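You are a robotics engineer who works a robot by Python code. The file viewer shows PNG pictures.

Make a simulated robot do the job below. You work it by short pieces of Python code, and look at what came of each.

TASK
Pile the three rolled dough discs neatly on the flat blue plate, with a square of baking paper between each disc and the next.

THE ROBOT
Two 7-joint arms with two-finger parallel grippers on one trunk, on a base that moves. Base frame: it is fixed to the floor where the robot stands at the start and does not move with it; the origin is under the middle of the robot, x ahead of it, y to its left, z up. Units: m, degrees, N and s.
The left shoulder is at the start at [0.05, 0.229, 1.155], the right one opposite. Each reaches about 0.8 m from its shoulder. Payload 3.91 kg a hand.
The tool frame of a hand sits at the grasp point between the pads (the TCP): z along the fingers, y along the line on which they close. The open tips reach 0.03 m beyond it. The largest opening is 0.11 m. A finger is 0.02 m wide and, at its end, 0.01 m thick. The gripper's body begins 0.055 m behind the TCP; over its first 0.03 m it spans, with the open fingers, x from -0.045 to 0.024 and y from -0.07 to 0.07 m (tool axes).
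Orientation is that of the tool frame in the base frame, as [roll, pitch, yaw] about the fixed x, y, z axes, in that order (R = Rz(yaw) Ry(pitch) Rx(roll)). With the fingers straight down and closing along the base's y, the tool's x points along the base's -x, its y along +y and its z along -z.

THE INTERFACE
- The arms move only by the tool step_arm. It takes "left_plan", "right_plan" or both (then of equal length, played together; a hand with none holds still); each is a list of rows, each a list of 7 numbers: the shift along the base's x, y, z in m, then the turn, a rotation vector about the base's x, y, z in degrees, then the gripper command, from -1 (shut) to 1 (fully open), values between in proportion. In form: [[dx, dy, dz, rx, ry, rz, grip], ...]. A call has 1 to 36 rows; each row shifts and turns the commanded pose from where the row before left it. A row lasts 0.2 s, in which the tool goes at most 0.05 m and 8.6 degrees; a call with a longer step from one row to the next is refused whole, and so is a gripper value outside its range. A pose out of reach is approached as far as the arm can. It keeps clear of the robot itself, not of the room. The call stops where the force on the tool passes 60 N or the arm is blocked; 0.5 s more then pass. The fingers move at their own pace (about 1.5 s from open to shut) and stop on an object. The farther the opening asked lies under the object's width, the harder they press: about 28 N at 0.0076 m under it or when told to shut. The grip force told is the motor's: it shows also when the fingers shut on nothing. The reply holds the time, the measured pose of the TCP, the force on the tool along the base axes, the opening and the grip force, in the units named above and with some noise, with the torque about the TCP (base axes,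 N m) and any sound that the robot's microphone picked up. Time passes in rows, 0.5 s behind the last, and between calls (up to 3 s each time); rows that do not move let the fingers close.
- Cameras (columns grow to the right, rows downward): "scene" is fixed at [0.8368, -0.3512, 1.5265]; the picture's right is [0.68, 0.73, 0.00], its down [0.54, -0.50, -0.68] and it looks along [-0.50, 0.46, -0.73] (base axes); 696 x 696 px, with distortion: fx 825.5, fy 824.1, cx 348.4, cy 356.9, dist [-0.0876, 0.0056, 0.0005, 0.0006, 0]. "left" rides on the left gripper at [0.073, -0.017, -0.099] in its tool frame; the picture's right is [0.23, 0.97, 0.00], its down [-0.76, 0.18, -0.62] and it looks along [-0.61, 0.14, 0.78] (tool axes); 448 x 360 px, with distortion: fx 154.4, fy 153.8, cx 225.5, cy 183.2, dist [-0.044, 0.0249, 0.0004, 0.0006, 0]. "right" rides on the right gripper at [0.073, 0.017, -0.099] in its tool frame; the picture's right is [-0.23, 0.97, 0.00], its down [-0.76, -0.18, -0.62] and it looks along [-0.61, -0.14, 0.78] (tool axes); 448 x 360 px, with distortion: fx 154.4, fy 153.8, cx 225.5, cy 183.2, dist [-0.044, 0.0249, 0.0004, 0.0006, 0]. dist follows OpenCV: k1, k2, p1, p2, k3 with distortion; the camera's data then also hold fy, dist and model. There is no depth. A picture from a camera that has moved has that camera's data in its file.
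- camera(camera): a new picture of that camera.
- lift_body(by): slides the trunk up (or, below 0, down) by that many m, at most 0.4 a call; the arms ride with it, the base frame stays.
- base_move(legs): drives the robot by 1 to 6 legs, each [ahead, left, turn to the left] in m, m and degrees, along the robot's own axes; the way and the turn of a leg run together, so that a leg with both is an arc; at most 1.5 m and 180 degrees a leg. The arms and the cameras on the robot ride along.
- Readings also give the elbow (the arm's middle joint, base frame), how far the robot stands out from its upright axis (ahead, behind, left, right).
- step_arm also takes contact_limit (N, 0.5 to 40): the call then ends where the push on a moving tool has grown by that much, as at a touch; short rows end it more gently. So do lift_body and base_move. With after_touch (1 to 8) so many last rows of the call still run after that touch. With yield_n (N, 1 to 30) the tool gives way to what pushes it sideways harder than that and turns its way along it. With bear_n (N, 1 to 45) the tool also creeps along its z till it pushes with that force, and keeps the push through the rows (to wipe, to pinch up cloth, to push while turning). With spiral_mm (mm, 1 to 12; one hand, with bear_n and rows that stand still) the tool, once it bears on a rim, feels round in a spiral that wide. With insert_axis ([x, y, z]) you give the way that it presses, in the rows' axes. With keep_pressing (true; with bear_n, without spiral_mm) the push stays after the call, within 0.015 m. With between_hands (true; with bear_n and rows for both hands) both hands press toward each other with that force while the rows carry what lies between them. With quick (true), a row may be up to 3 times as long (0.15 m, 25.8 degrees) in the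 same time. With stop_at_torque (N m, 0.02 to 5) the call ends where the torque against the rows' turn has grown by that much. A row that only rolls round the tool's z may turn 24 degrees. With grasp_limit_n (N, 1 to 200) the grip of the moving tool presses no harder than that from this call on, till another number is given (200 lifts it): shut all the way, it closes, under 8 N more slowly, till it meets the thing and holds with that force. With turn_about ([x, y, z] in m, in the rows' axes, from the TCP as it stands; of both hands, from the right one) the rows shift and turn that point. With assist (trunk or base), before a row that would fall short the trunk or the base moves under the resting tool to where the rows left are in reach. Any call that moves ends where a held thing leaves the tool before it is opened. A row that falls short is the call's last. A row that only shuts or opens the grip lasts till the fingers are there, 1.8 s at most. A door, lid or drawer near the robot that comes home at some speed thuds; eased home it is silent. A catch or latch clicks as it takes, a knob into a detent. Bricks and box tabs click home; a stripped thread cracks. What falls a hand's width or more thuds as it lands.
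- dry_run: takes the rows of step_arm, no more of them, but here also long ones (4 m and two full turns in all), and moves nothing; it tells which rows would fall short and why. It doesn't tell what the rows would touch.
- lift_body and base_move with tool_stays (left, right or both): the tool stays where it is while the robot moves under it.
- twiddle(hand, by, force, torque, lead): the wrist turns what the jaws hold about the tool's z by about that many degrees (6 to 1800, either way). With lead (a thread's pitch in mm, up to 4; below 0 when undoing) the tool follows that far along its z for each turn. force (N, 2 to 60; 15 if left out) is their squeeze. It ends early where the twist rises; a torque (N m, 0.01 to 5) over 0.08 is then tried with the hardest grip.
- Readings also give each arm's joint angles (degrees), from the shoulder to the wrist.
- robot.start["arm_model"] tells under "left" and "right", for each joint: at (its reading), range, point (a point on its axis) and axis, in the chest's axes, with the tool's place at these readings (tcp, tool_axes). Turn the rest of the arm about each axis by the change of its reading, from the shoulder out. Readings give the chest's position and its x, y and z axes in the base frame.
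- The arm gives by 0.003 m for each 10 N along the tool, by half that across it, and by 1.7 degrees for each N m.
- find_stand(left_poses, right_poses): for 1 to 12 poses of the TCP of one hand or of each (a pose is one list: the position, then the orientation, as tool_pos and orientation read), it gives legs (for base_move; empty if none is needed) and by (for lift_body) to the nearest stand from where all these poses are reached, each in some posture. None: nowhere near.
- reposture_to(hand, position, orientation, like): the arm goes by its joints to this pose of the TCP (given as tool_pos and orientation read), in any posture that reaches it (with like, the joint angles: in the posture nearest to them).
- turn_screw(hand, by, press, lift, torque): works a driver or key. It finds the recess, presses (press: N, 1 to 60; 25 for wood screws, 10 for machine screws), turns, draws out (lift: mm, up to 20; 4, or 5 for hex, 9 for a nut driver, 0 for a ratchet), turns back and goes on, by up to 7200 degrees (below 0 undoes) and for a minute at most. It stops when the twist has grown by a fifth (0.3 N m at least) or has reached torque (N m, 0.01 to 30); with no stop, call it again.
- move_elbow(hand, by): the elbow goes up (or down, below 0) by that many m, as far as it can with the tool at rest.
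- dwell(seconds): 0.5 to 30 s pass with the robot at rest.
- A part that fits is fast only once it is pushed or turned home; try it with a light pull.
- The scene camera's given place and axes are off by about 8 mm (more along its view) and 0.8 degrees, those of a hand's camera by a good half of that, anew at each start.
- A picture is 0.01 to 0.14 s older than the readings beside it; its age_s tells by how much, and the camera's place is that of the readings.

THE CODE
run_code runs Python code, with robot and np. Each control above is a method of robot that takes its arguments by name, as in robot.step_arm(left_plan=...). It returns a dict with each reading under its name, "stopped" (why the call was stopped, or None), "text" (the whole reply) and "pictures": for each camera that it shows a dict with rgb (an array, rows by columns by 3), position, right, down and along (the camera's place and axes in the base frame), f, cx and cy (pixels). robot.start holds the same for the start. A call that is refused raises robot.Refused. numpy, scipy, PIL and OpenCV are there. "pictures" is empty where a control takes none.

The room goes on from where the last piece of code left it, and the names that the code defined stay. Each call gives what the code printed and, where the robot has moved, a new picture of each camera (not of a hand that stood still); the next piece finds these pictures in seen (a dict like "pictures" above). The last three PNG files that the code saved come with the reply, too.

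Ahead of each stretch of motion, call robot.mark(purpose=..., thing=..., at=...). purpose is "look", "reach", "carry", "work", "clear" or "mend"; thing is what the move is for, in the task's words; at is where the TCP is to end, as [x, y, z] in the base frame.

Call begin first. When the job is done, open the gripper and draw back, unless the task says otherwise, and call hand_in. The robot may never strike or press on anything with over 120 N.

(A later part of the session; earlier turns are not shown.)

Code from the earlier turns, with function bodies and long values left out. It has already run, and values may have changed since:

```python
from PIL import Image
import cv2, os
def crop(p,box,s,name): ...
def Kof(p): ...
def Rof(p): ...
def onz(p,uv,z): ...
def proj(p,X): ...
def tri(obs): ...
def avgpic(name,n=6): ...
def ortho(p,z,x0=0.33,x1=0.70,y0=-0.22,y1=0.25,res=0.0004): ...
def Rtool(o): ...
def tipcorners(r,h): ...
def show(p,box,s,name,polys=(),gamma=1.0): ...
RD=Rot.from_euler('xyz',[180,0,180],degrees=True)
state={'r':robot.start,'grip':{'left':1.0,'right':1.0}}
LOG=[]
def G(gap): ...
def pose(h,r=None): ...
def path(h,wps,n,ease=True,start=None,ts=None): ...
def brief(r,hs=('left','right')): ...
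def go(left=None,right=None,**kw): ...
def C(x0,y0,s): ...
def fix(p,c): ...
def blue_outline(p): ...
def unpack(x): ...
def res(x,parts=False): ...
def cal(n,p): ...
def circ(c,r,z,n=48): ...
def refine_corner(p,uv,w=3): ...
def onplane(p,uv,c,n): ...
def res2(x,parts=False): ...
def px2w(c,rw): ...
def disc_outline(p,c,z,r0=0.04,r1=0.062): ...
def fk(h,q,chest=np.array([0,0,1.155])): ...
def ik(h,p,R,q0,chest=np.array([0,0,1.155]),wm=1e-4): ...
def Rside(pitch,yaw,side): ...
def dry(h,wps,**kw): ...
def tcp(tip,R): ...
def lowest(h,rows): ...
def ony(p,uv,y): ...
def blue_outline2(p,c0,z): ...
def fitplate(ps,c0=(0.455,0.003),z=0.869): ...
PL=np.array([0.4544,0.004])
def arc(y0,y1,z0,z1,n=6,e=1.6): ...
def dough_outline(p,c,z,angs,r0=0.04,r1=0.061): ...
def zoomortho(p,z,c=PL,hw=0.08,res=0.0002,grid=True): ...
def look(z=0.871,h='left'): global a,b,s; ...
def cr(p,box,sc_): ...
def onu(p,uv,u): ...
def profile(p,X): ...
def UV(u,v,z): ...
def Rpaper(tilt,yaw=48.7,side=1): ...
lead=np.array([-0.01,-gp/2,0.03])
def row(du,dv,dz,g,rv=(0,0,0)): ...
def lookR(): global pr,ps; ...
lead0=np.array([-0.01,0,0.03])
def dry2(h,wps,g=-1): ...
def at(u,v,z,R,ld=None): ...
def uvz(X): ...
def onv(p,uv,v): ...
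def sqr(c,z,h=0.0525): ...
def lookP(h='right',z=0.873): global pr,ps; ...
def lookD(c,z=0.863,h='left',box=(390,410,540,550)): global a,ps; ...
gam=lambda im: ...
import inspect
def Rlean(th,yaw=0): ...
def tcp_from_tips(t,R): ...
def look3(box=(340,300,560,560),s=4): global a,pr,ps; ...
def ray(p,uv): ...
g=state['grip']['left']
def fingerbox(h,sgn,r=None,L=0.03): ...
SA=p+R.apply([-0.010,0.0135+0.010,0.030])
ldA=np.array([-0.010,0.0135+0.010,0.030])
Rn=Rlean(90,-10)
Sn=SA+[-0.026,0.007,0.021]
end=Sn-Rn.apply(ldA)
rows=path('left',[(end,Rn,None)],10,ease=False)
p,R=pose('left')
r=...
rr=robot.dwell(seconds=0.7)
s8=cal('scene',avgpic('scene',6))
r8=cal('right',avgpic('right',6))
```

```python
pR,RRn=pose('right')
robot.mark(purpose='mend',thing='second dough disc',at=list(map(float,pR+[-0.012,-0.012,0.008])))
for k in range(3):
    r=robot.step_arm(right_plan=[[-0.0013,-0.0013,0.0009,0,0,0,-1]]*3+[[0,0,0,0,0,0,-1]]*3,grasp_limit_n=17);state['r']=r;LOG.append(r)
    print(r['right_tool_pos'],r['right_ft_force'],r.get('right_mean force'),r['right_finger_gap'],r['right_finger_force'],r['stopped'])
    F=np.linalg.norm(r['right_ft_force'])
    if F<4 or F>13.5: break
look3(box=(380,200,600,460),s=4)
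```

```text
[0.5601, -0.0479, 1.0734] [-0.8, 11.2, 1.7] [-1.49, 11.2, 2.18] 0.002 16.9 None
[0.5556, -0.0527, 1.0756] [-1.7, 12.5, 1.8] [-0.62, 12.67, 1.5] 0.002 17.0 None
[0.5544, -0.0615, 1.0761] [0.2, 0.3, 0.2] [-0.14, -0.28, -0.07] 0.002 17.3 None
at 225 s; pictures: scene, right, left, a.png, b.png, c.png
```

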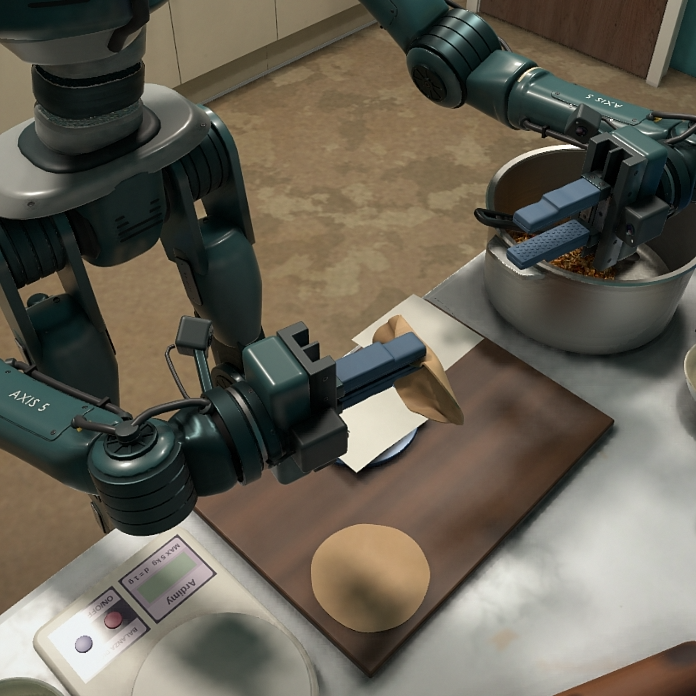

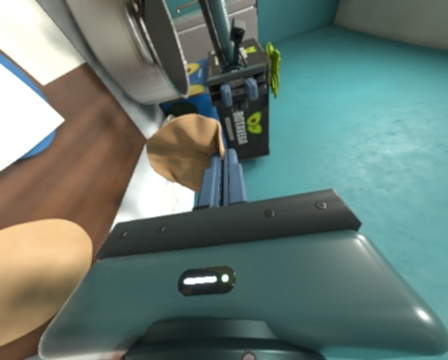

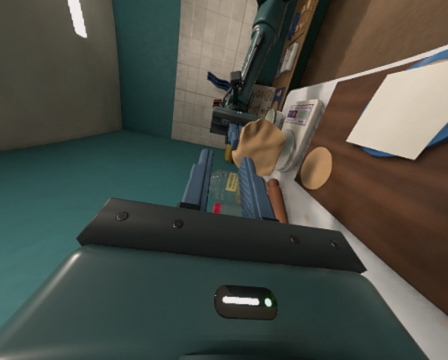

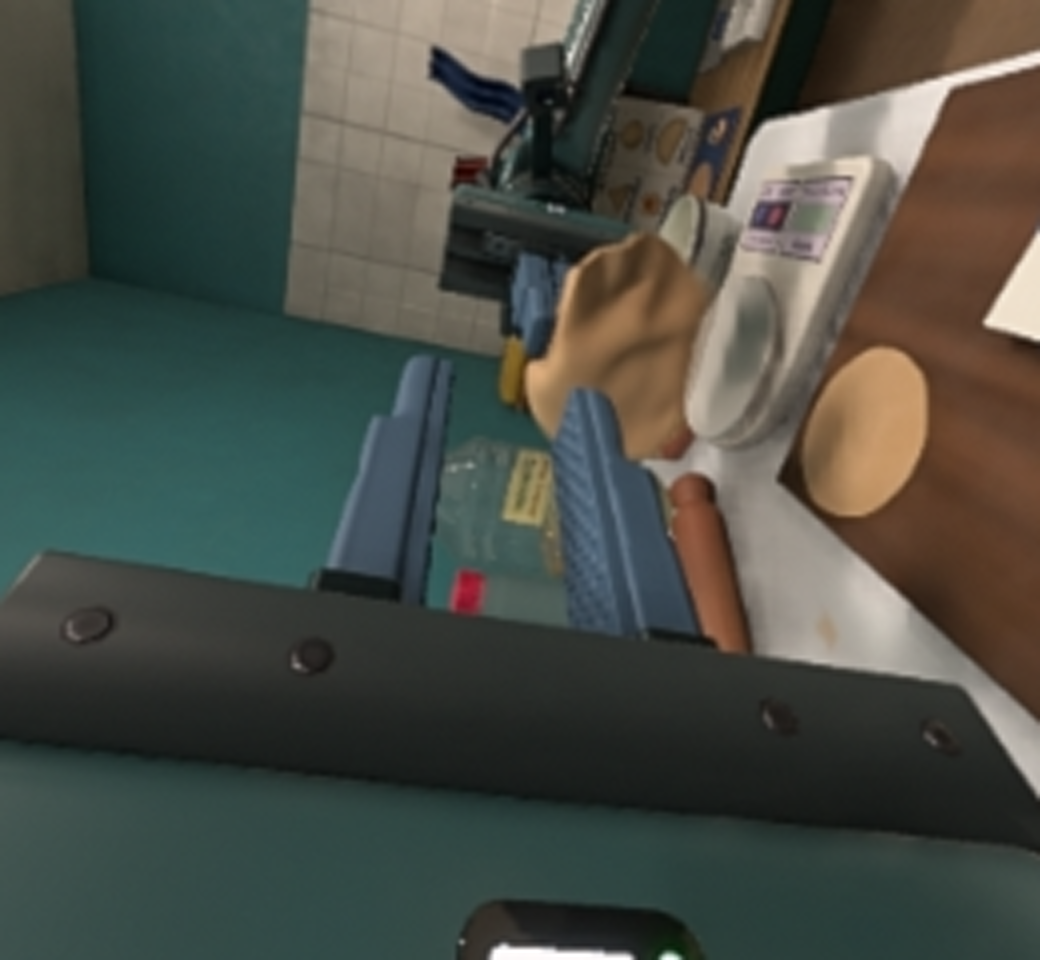

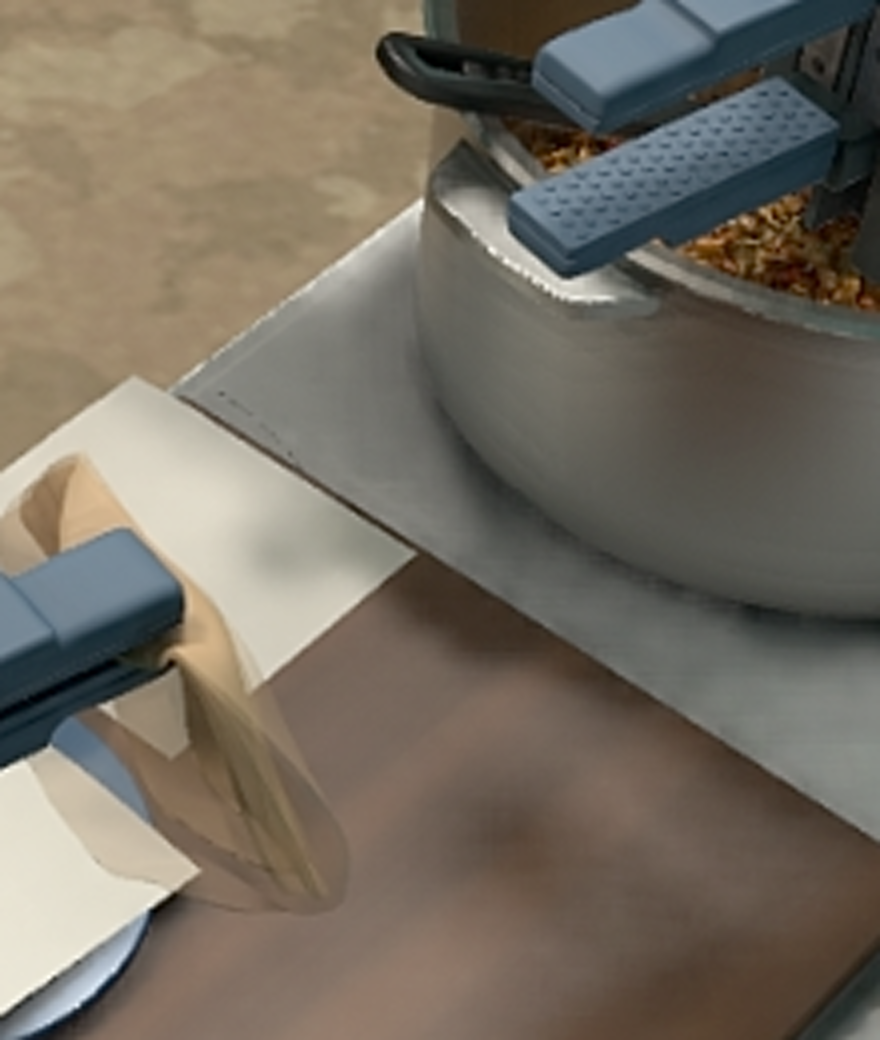

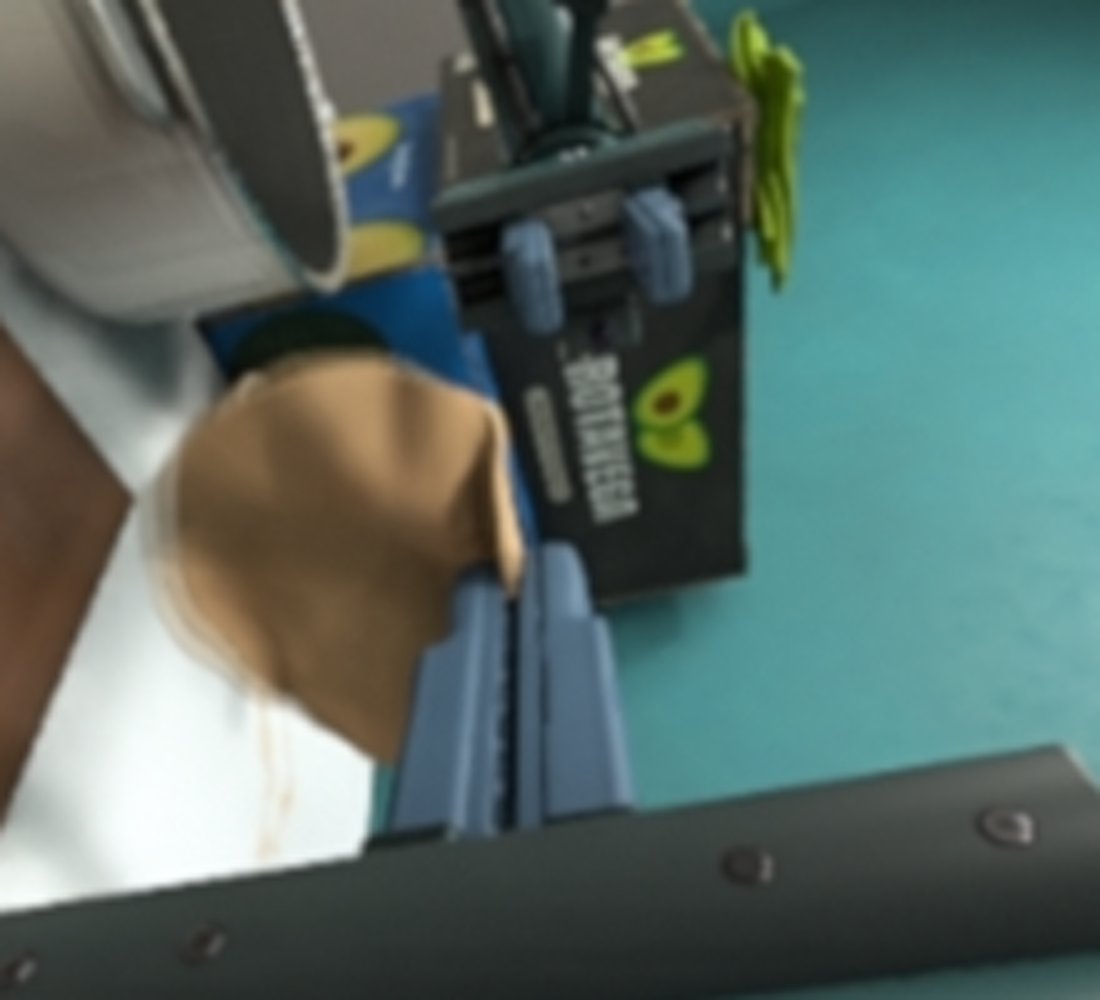

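```python
rr=robot.dwell(seconds=3);state['r']=rr
a=cal('left',avgpic('left',4));ps=cal('scene',avgpic('scene',4));pr=cal('right',avgpic('right',4))
show(a,(205,100,305,200),10,'a.png',[],0.9)
show(ps,(350,300,490,440),7,'b.png',[],0.8)
show(pr,(135,95,250,210),9,'c.png',[],1.0)
print(pose('right')[0],rr['right_orientation'],rr['right_finger_gap'])
```

```text
[ 0.5544 -0.0612  1.0761] [90.0, -0.2, 169.3] 0.002
at 231 s; pictures: scene, a.png, b.png, c.png
```

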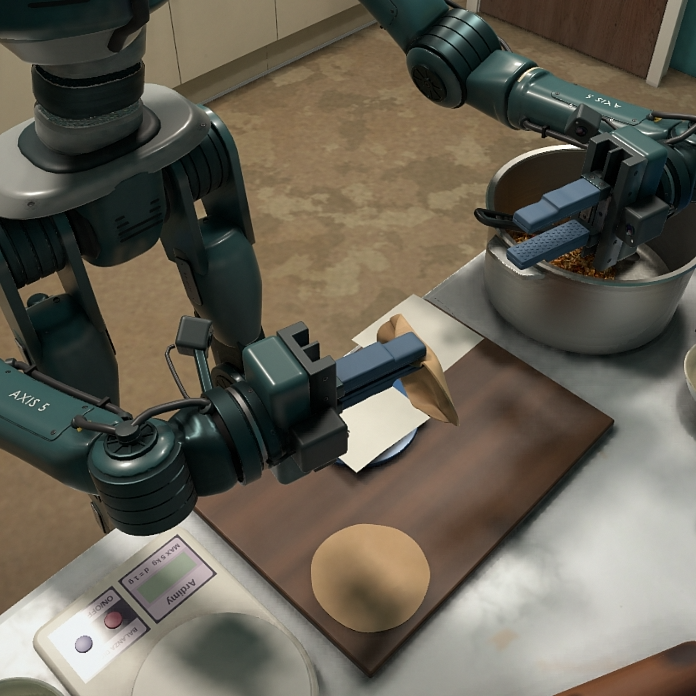

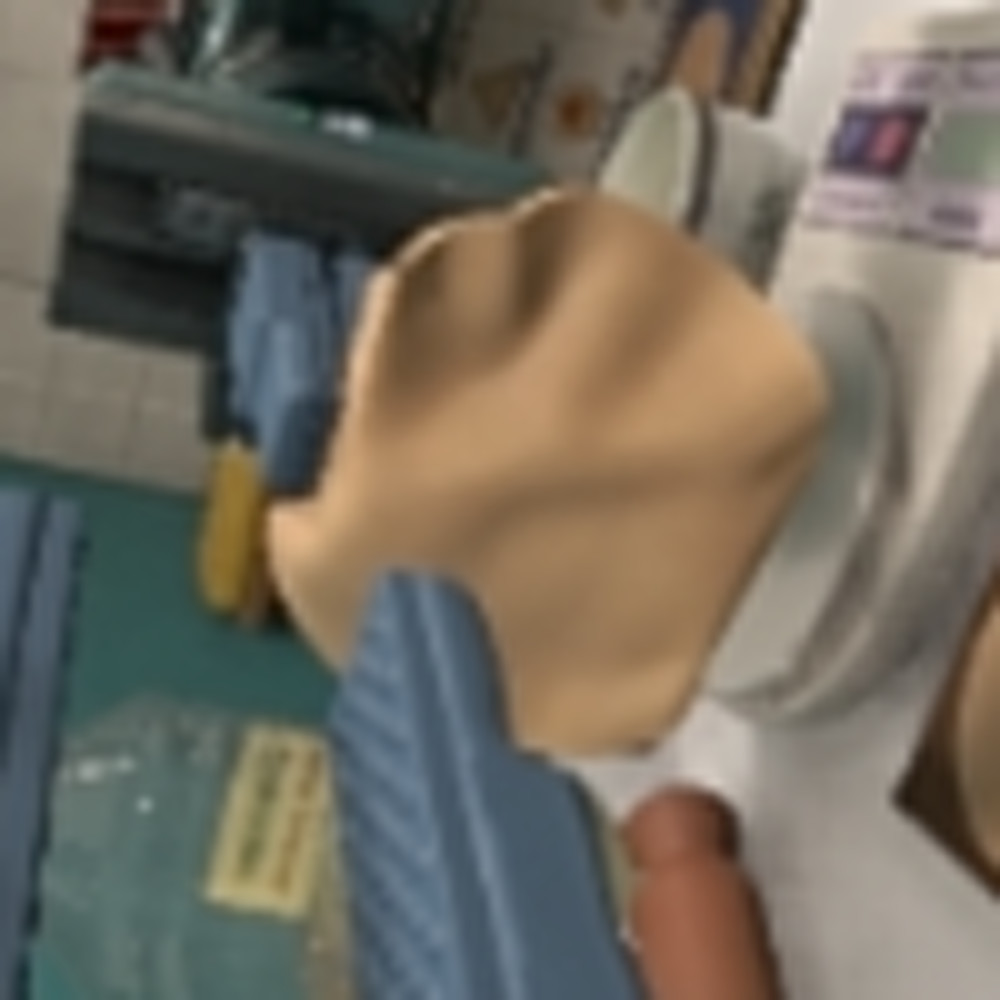

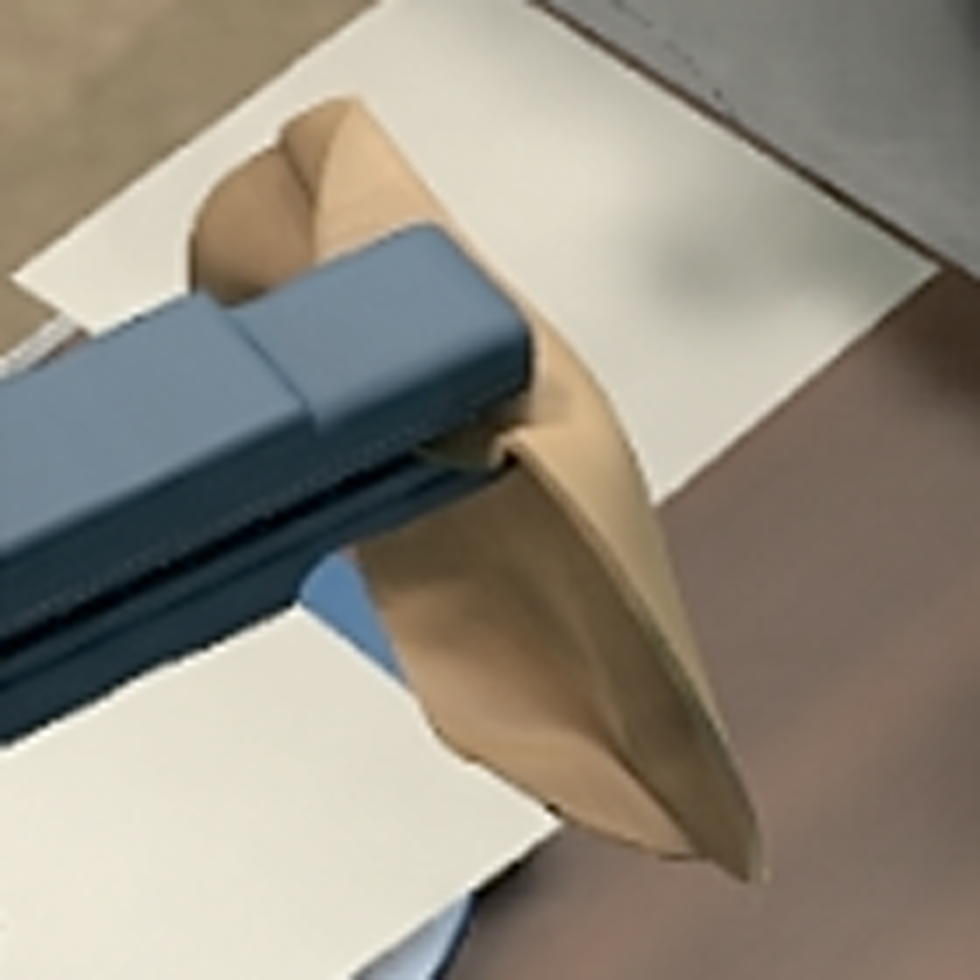

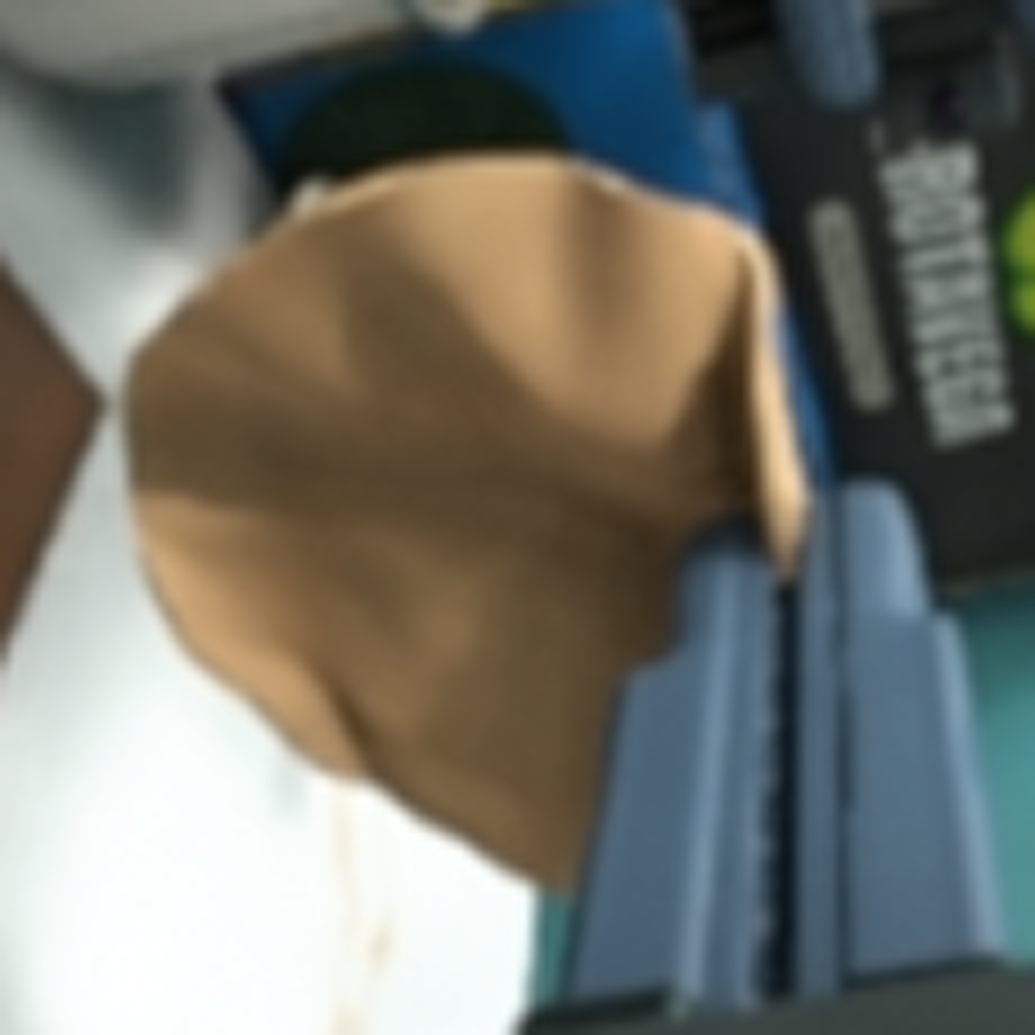

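```python
rp=np.array([(750,240),(650,190),(540,153),(400,170),(250,250),(130,360),(135,520),(185,640),(330,775),(440,840),(550,888)])
ruv=(rp+.5)/9-.5+[135,95]
pR,RRn=pose('right');dR=RRn.apply([0,0,1]);tips=pR+0.03*dR
def onplane(p,uv,X0,n):
    d=ray(p,uv);o=np.array(p['position']);return o+d*(((X0-o)@n)/(d@n))[:,None]
im=cv2.resize(ps['rgb'][300:440,350:490],None,fx=7,fy=7,interpolation=cv2.INTER_CUBIC).copy()
im2=cv2.resize(a['rgb'][100:200,205:305],None,fx=10,fy=10,interpolation=cv2.INTER_CUBIC).copy()
for i,uv in enumerate(ruv):
    for s_ in np.arange(-0.025,0.0301,0.005):
        X=onplane(pr,[uv],tips+s_*dR,dR)
        for I,P,o,sc in ((im,ps,[350,300],7),(im2,a,[205,100],10)):
            q=(proj(P,X)[0]-o+.5)*sc-.5
            cv2.circle(I,tuple(int(v) for v in q),4 if abs(s_)<1e-4 else 2,(255,0,0) if i%2 else (0,160,0),-1)
            if s_>0.029: cv2.putText(I,str(i),tuple(int(v) for v in q),0,0.6,(0,0,255),2)
Image.fromarray(im).save('a.png');Image.fromarray(im2).save('b.png')
```

```text
at 231 s; pictures: a.png, b.png
```

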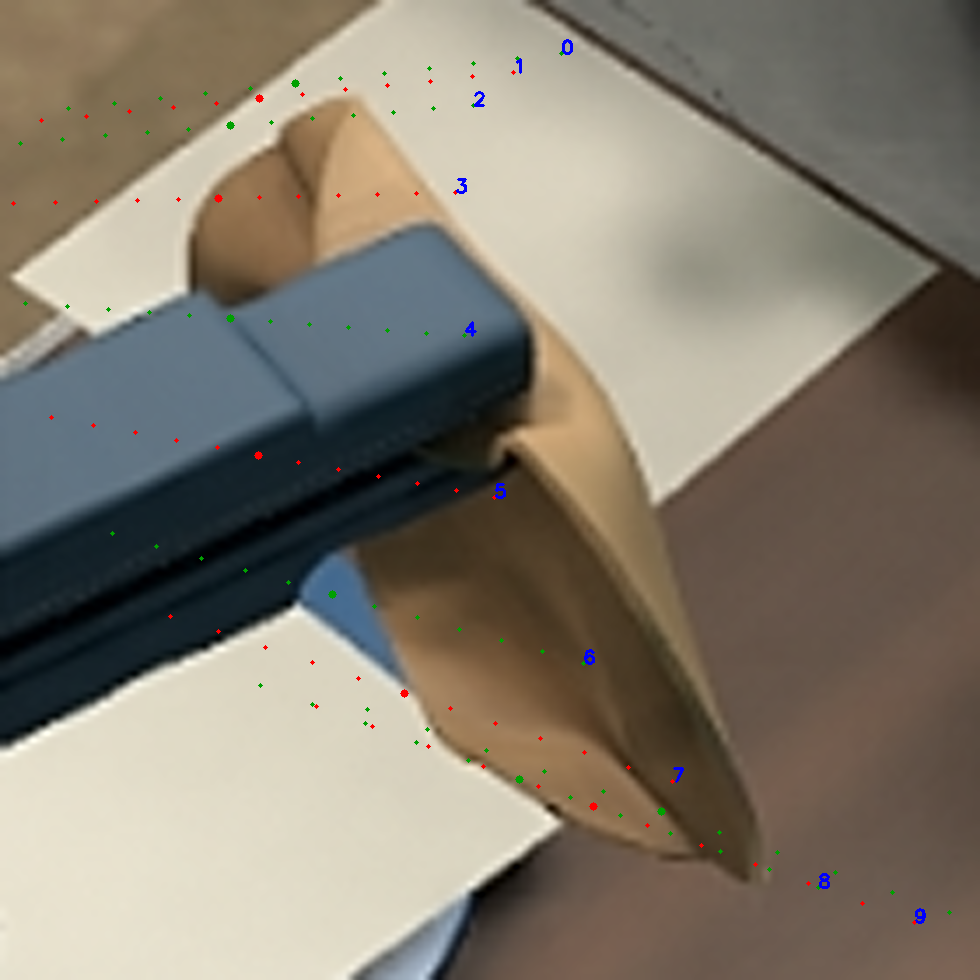

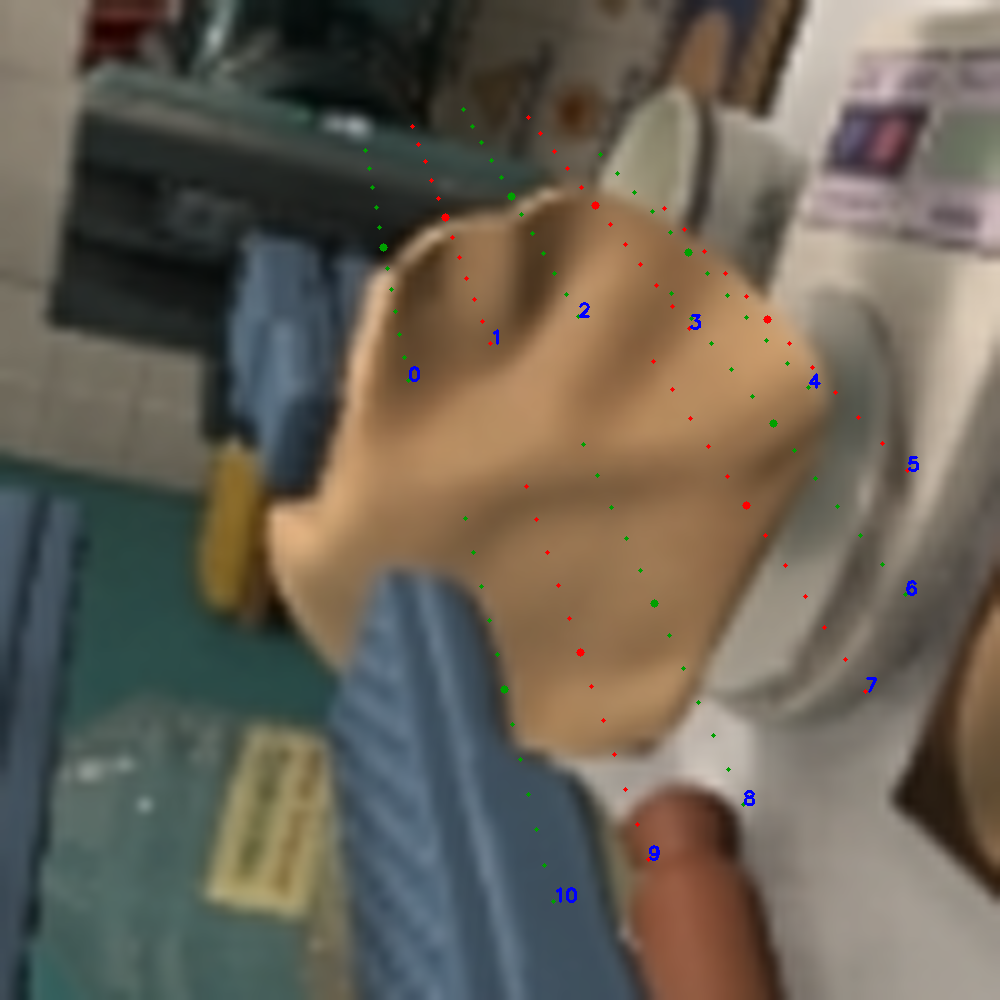

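```python
ss=np.array([6,5,4,0,-2,8,6,2,10,13,8])*1e-3
RIM=np.array([onplane(pr,[uv],tips+s_*dR,dR)[0] for uv,s_ in zip(ruv,ss)])
T=(RIM-tips)@RRn.as_matrix()
print(RRn.as_matrix().round(2));print((T*1000).round(1))
from scipy.optimize import least_squares
f=least_squares(lambda q:np.hypot(T[1:,0]-q[0],T[1:,1]-q[1])-q[2],[0,0,0.05]);print(f.x,f.fun.round(4))
```

```text
[[-0.98  0.    0.19]
 [ 0.19 -0.    0.98]
 [ 0.    1.    0.  ]]
[[ 35.9   4.4   6. ]
 [ 43.   -3.8   5. ]
 [ 48.9 -12.8   4. ]
 [ 51.3 -25.    0. ]
 [ 48.2 -41.2  -2. ]
 [ 38.5 -63.9   8. ]
 [ 21.8 -72.    6. ]
 [  7.7 -71.8   2. ]
 [-20.3 -68.7  10. ]
 [-36.7 -60.4  13. ]
 [-44.8 -45.9   8. ]]
[ 0.0014 -0.0265  0.0492] [-0.0018  0.0002  0.0006 -0.0002  0.0034  0.0006 -0.0035 -0.0018  0.0017  0.0008]
at 231 s; pictures: none, as the robot has not moved
```

```python
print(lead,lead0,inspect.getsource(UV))
Cc=np.array(PL)+[0.002,-0.0025];psi=47
dd=np.array([np.cos(np.radians(psi)),np.sin(np.radians(psi)),0]);lat=np.array([-dd[1],dd[0],0])
def tipsat(s,z,tilt,l=-0.003):
    R=Rside(tilt,psi,1);return (tcp_from_tips(np.r_[Cc,z]+s*dd+l*lat,R),R)
hov=tipsat(0.049,0.962,10)
RpL=lambda tilt:Rpaper(tilt,-41.3,-1)
print(RpL(7).as_matrix().round(2))
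leadL=np.array([-0.01,0.012,0.03])
preL=(UV(0.345,0.1023,0.885)-RpL(7).apply(leadL),RpL(7));print(preL[0])
Lw=[(np.array([0.48,0.115,1.13]),Rside(3,-80,-1),None),(np.array([0.36,0.135,1.11]),Rside(5,-52,-1),None),(np.array([0.305,0.15,1.0]),RpL(7),G(0.024)),(preL[0],preL[1],G(0.024))]
L=path('left',Lw,20)
Rr=path('right',[(np.array([0.515,-0.03,1.03]),Rside(5,63,1),None),(hov[0],hov[1],None)],20)
print(robot.dry_run(left_plan=L,right_plan=Rr)['text'])
print(max(np.linalg.norm(w[:3]) for w in L),max(np.linalg.norm(w[3:6]) for w in L))
print(dry2('right',[hov,tipsat(0.02,0.935,20),tipsat(-0.032,0.883,35),tipsat(-0.07,0.90,40)]))
print(dry2('left',[(w[0],w[1]) for w in Lw]+[(UV(0.386,0.1023,0.8605)-RpL(7).apply(leadL),RpL(7)),(UV(0.461,-0.028,0.955)-RpL(7).apply(leadL),RpL(7)),(UV(0.4086,-0.028,0.887)-RpL(25).apply(leadL),RpL(25))]))
print(dry2('right',[(np.array([0.45,-0.03,0.96]),Rside(60,47,1)),(np.array([0.46,0.0,0.905]),Rside(90,90,1)),(np.array([0.5934,-0.1326,0.893]),RD)]))
print((Rside(90,90,1)*RD.inv()).magnitude())
```

```text
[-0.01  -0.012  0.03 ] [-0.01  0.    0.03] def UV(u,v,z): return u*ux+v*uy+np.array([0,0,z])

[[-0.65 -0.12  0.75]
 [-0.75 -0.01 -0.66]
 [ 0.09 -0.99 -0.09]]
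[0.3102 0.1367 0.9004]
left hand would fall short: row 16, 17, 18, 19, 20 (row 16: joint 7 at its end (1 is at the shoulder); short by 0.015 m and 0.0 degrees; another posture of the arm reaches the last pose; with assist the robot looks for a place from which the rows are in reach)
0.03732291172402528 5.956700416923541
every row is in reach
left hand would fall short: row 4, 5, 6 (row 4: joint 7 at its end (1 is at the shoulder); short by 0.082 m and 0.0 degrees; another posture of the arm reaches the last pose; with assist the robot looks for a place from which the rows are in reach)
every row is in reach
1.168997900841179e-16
at 231 s; pictures: scene
```

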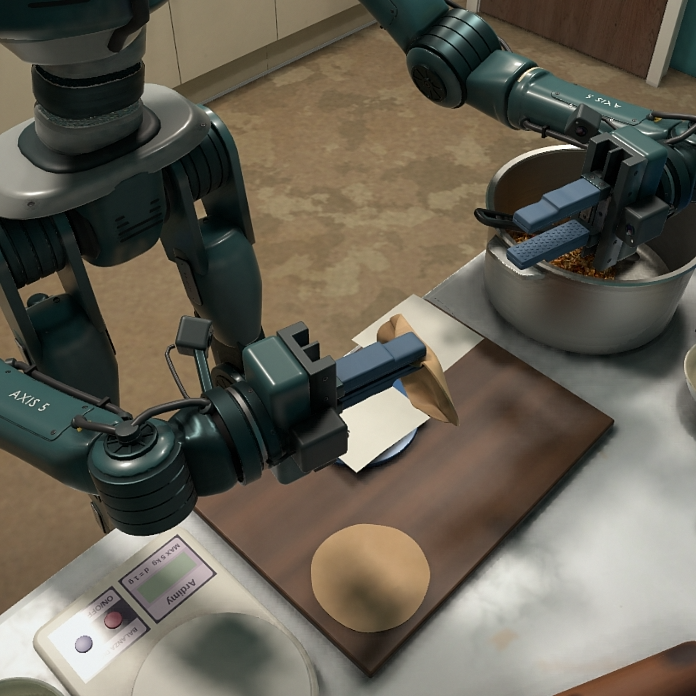

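```python
up=np.array([0,0,0.115])
Lw=[(np.array([0.48,0.115,1.125]),Rside(3,-80,-1),None),(np.array([0.36,0.135,1.11]),Rside(5,-52,-1),None),(preL[0]+up+[-0.005,0.005,0.01],preL[1],G(0.024))]
print(dry2('left',[(w[0],w[1]) for w in Lw]+[(up+UV(0.386,0.1023,0.8605)-RpL(7).apply(leadL),RpL(7)),(up+UV(0.42,0.06,0.95)-RpL(7).apply(leadL),RpL(7)),(up+UV(0.461,-0.028,0.955)-RpL(7).apply(leadL),RpL(7)),(up+UV(0.4086,-0.028,0.887)-RpL(25).apply(leadL),RpL(25))]))
for r_ in LOG:
    if abs(r_['right_orientation'][2]-138.7)<3 and r_['right_tool_pos'][2]<0.9: print(r_['time_s'],r_['right_tool_pos'],r_['right_joint angles'],r_['right_elbow'])
```

```text
left hand would fall short: row 6 (row 6: the arm would meet the robot's body; short by 0.059 m and 0.0 degrees; another posture of the arm reaches the last pose; with assist the robot looks for a place from which the rows are in reach)
67.9 [0.3477, -0.1526, 0.8764] [-28.9, 32.2, -4.7, 123.1, -71.6, 28.8, -169.8] [-0.0597, -0.3941, 0.9205]
69.4 [0.3547, -0.149, 0.8748] [-27.0, 32.3, -5.9, 122.1, -72.5, 28.4, -168.7] [-0.0512, -0.3959, 0.9188]
70.7 [0.3547, -0.149, 0.8748] [-27.0, 32.3, -5.9, 122.1, -72.6, 28.4, -168.6] [-0.0512, -0.3959, 0.9188]
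71.2 [0.3525, -0.152, 0.8749] [-27.5, 32.1, -5.8, 122.3, -72.5, 28.4, -168.9] [-0.0552, -0.3928, 0.9166]
72.8 [0.361, -0.1472, 0.8779] [-25.3, 32.7, -7.0, 121.7, -73.6, 27.7, -167.0] [-0.0444, -0.3921, 0.9135]
74.2 [0.3612, -0.1477, 0.8759] [-25.3, 32.5, -7.0, 121.5, -73.5, 27.8, -167.3] [-0.043, -0.3931, 0.9138]
75.0 [0.3659, -0.1466, 0.8746] [-24.3, 32.6, -7.6, 121.1, -74.0, 27.5, -166.5] [-0.038, -0.3941, 0.9123]
75.8 [0.3699, -0.1456, 0.8766] [-23.3, 32.7, -8.2, 120.6, -74.4, 27.3, -165.8] [-0.0347, -0.3949, 0.9108]
77.9 [0.3697, -0.1458, 0.8775] [-23.2, 32.9, -8.2, 120.8, -74.7, 27.1, -165.6] [-0.0384, -0.3954, 0.9104]
85.9 [0.3849, -0.0175, 0.896] [-8.4, 14.6, -23.9, 126.3, -139.7, 44.6, -100.2] [0.0247, -0.3, 0.8568]
86.7 [0.3879, -0.0157, 0.8966] [-7.8, 14.5, -23.9, 125.9, -139.5, 44.8, -100.1] [0.0288, -0.2976, 0.8586]
at 231 s; pictures: scene
```

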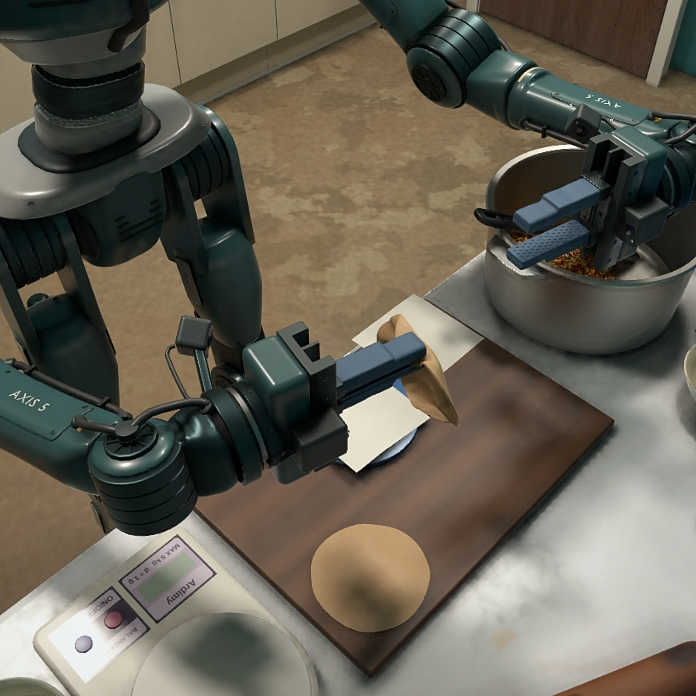

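```python
L=path('left',Lw,16)
Rr=path('right',[(np.array([0.515,-0.025,1.08]),Rside(5,63,1),None),(hov[0]+up+[0,0,0.004],hov[1],None)],16)
t=robot.dry_run(left_plan=L,right_plan=Rr)['text'];print(t)
assert t.startswith('every')
robot.mark(purpose='carry',thing='second dough disc',at=list(map(float,hov[0])))
r=go(left=L,right=Rr);print(r['left_elbow'],r['right_elbow'],r['left_joint angles'])
r=robot.lift_body(by=-0.115);state['r']=r;LOG.append(r);brief(r,['left','right'])
def lookA(box=(270,290,450,490),lb=(120,40,330,200),rb=(110,60,270,220)):
    global a,ps,pr
    a=cal('left',avgpic('left',3));ps=cal('scene',avgpic('scene',3));pr=cal('right',avgpic('right',3))
    show(a,lb,5,'a.png',[],1.0);show(ps,box,5,'b.png',[],0.8);show(pr,rb,6,'c.png',[],1.2)
lookA()
```

```text
every row is in reach
t 234.5 stopped None
  left [0.3075, 0.1418, 1.022] [-94.8, -4.5, -131.3] F [0.0, 0.5, -0.1] M [0.0, -0.01, -0.01] gap 0.0251 0.2
  right [0.471, 0.013, 1.0857] [100.0, 0.1, 136.9] F [-1.6, -0.3, 0.2] M [0.0, -0.01, -0.01] gap 0.002 16.5
[-0.1351, 0.2801, 1.0332] [0.1251, -0.2767, 0.9769] [-41.1, 9.0, 5.1, 136.5, -94.0, 39.9, -160.9]
t 236.4 stopped None
  left [0.3045, 0.1414, 0.9106] [-94.8, -4.6, -131.4] F [0.0, 0.0, -0.2] M [-0.01, -0.01, -0.03] gap 0.0251 0.0
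  right [0.4704, 0.0121, 0.9723] [99.9, 0.1, 136.9] F [-0.2, 0.0, -0.1] M [0.0, 0.01, 0.0] gap 0.002 16.7
at 236 s; pictures: scene, right, left, a.png, b.png, c.png
```

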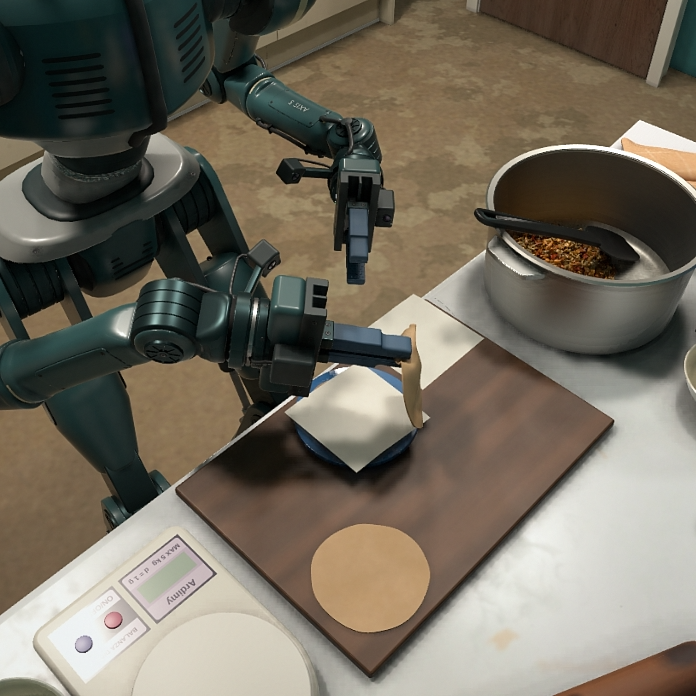

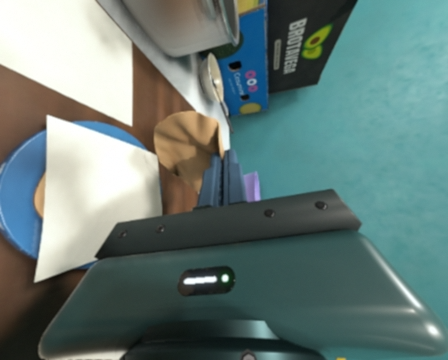

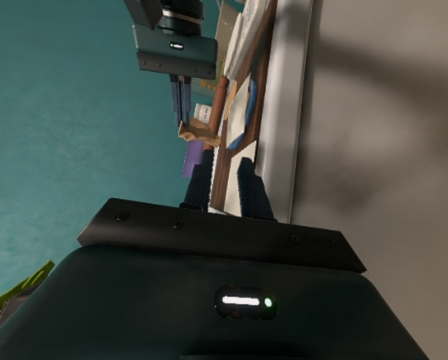

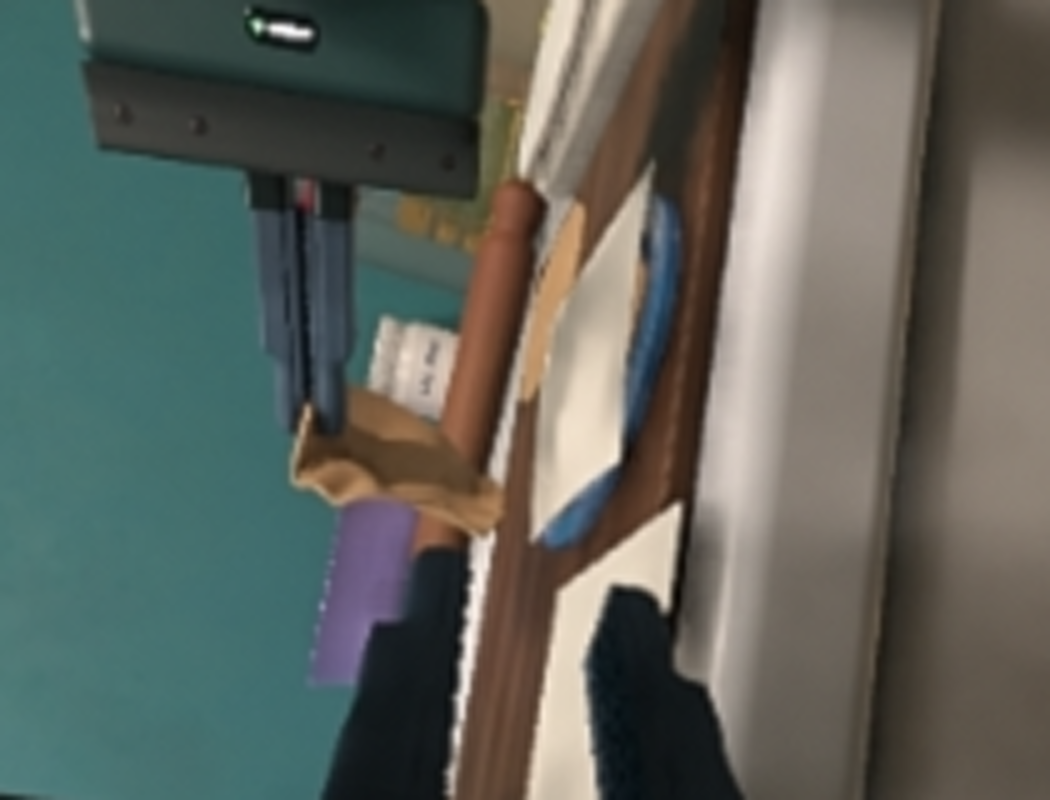

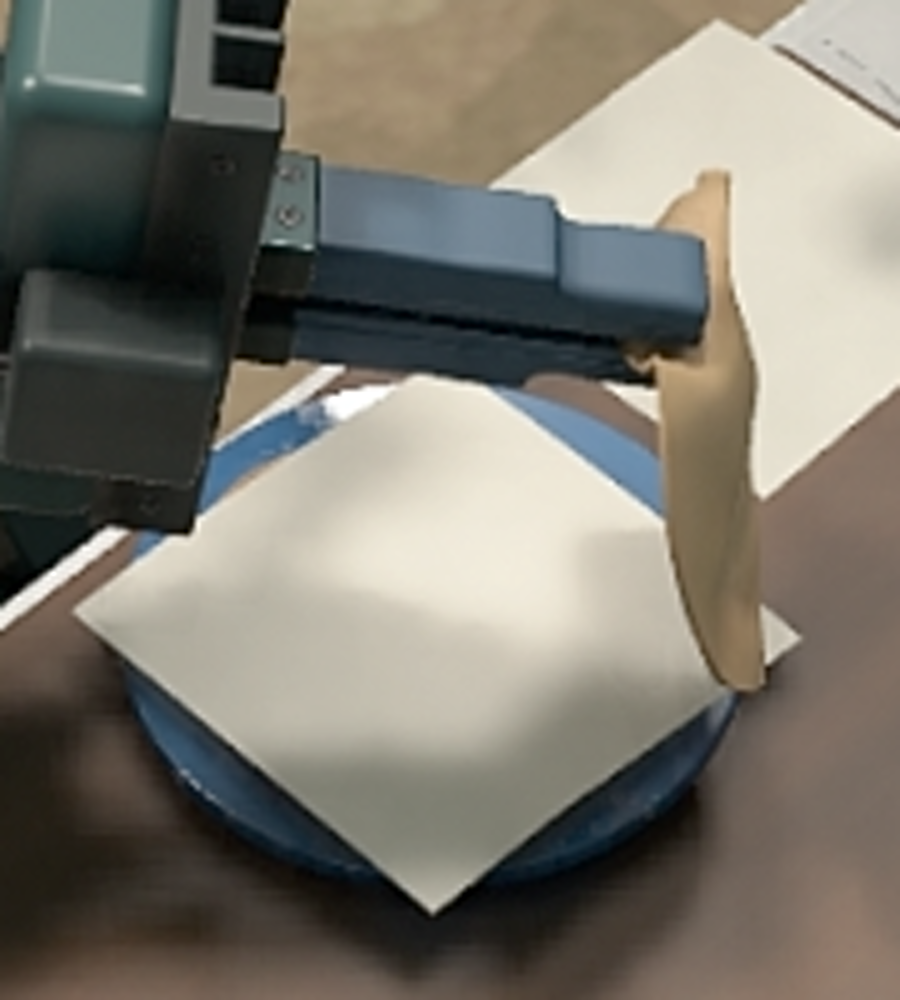

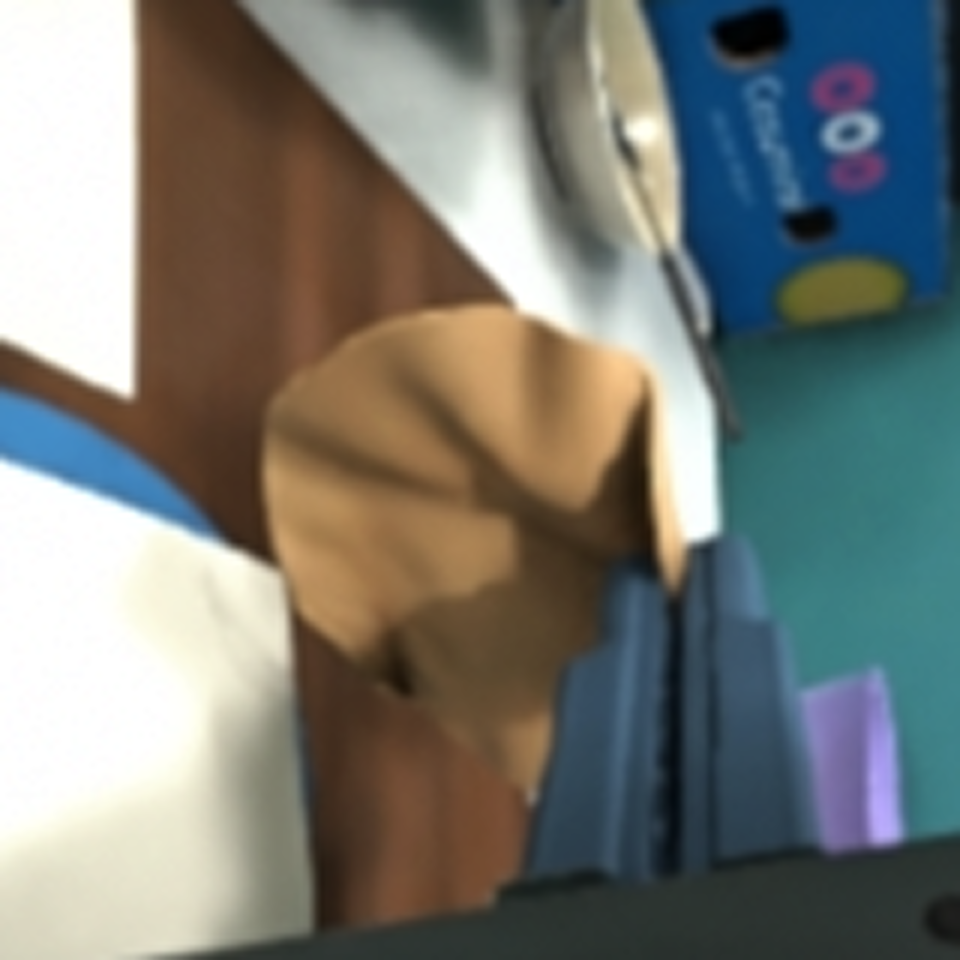

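```python
pR,RRn=pose('right');tips=pR+RRn.apply([0,0,0.03]);print('tips s,l,z',(tips-np.r_[Cc,0])@dd,(tips-np.r_[Cc,0])@lat,tips[2])
rp=np.array([(400,318),(310,360),(268,420),(264,500),(300,620),(405,695)]);ruv=(rp+.5)/6-.5+[110,60]
box=(170,110,240,160)
im2=cv2.resize(a['rgb'][box[1]:box[3],box[0]:box[2]],None,fx=15,fy=15,interpolation=cv2.INTER_CUBIC).copy()
for i,uv in enumerate(ruv):
    for s_ in np.arange(0.035,0.0751,0.005):
        X=onplane(pr,[uv],np.r_[Cc,0]+s_*dd,dd)
        q=(proj(a,X)[0]-box[:2]+.5)*15-.5
        cv2.circle(im2,tuple(int(v) for v in q),5 if abs(s_-0.055)<1e-4 else 2,(255,0,0) if i%2 else (0,200,0),-1)
        if s_>0.074: cv2.putText(im2,str(i),tuple(int(v) for v in q),0,0.7,(255,255,0),2)
        if abs(s_-0.055)<1e-4: print(i,((X[0]-np.r_[Cc,0])@lat).round(4),X[0][2].round(4))
Image.fromarray(im2).save('a.png')
```

```text
tips s,l,z 0.046853545338709904 -0.003070351551877461 0.9671421348475057
0 0.0471 0.9341
1 0.0441 0.9163
2 0.0364 0.9037
3 0.0231 0.8948
4 -0.0017 0.8882
5 -0.0218 0.9024
at 236 s; pictures: a.png
```

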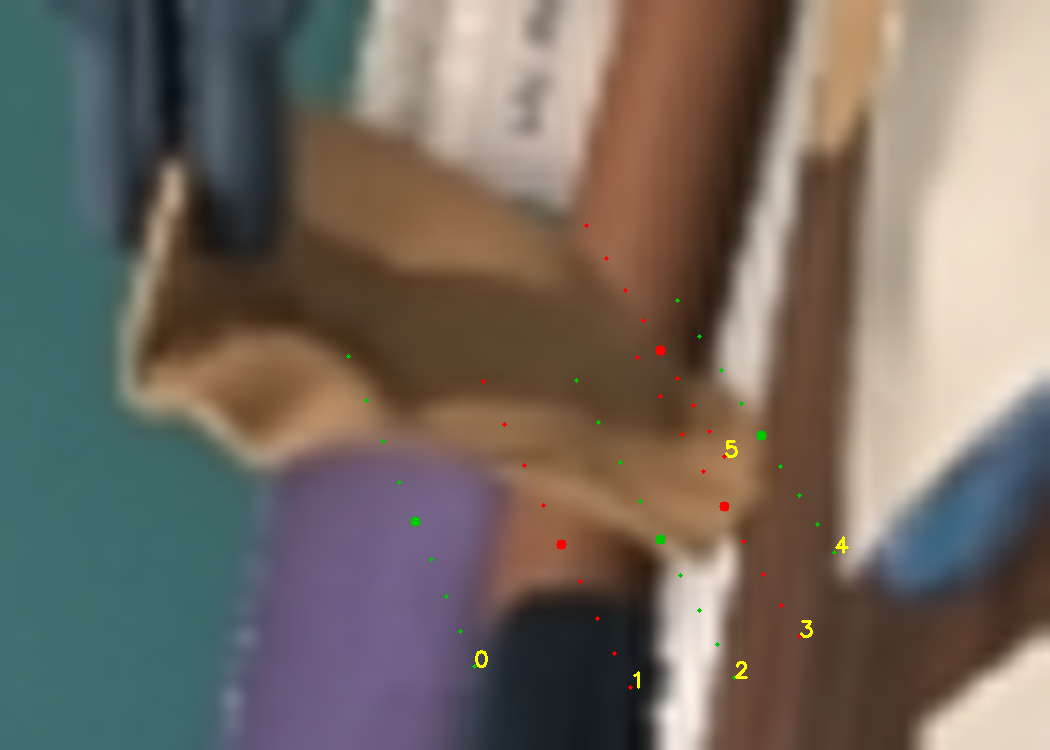

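```python
A=arc(0.049,-0.032,0.948,0.8835,n=6,e=1.6);tl=[13,18,23,28,32,35]
W=[tipsat(0.050,0.949,10)]+[tipsat(s_,z,t) for (s_,z),t in zip(A,tl)]
print(np.round(A,4))
robot.mark(purpose='carry',thing='second dough disc',at=list(map(float,W[-1][0])))
rows=path('right',[(p_,R_,None) for p_,R_ in W[:5]],14)
print(lowest('right',rows))
r=go(right=rows)
lookA()
```

```text
[[ 0.034   0.9453]
 [ 0.0149  0.9374]
 [-0.0035  0.9253]
 [-0.0187  0.9106]
 [-0.0286  0.8954]
 [-0.032   0.8835]]
[np.float64(0.907), np.float64(0.9), np.float64(0.895), np.float64(0.895), np.float64(0.896), np.float64(0.897), np.float64(0.897), np.float64(0.897), np.float64(0.895), np.float64(0.894), np.float64(0.892), np.float64(0.889), np.float64(0.886), np.float64(0.884)]
t 239.6 stopped None
  right [0.4279, -0.0329, 0.9248] [118.4, 0.0, 137.0] F [0.4, -1.4, -0.6] M [0.01, -0.03, 0.0] gap 0.002 16.9
at 240 s; pictures: scene, right, a.png, b.png, c.png
```

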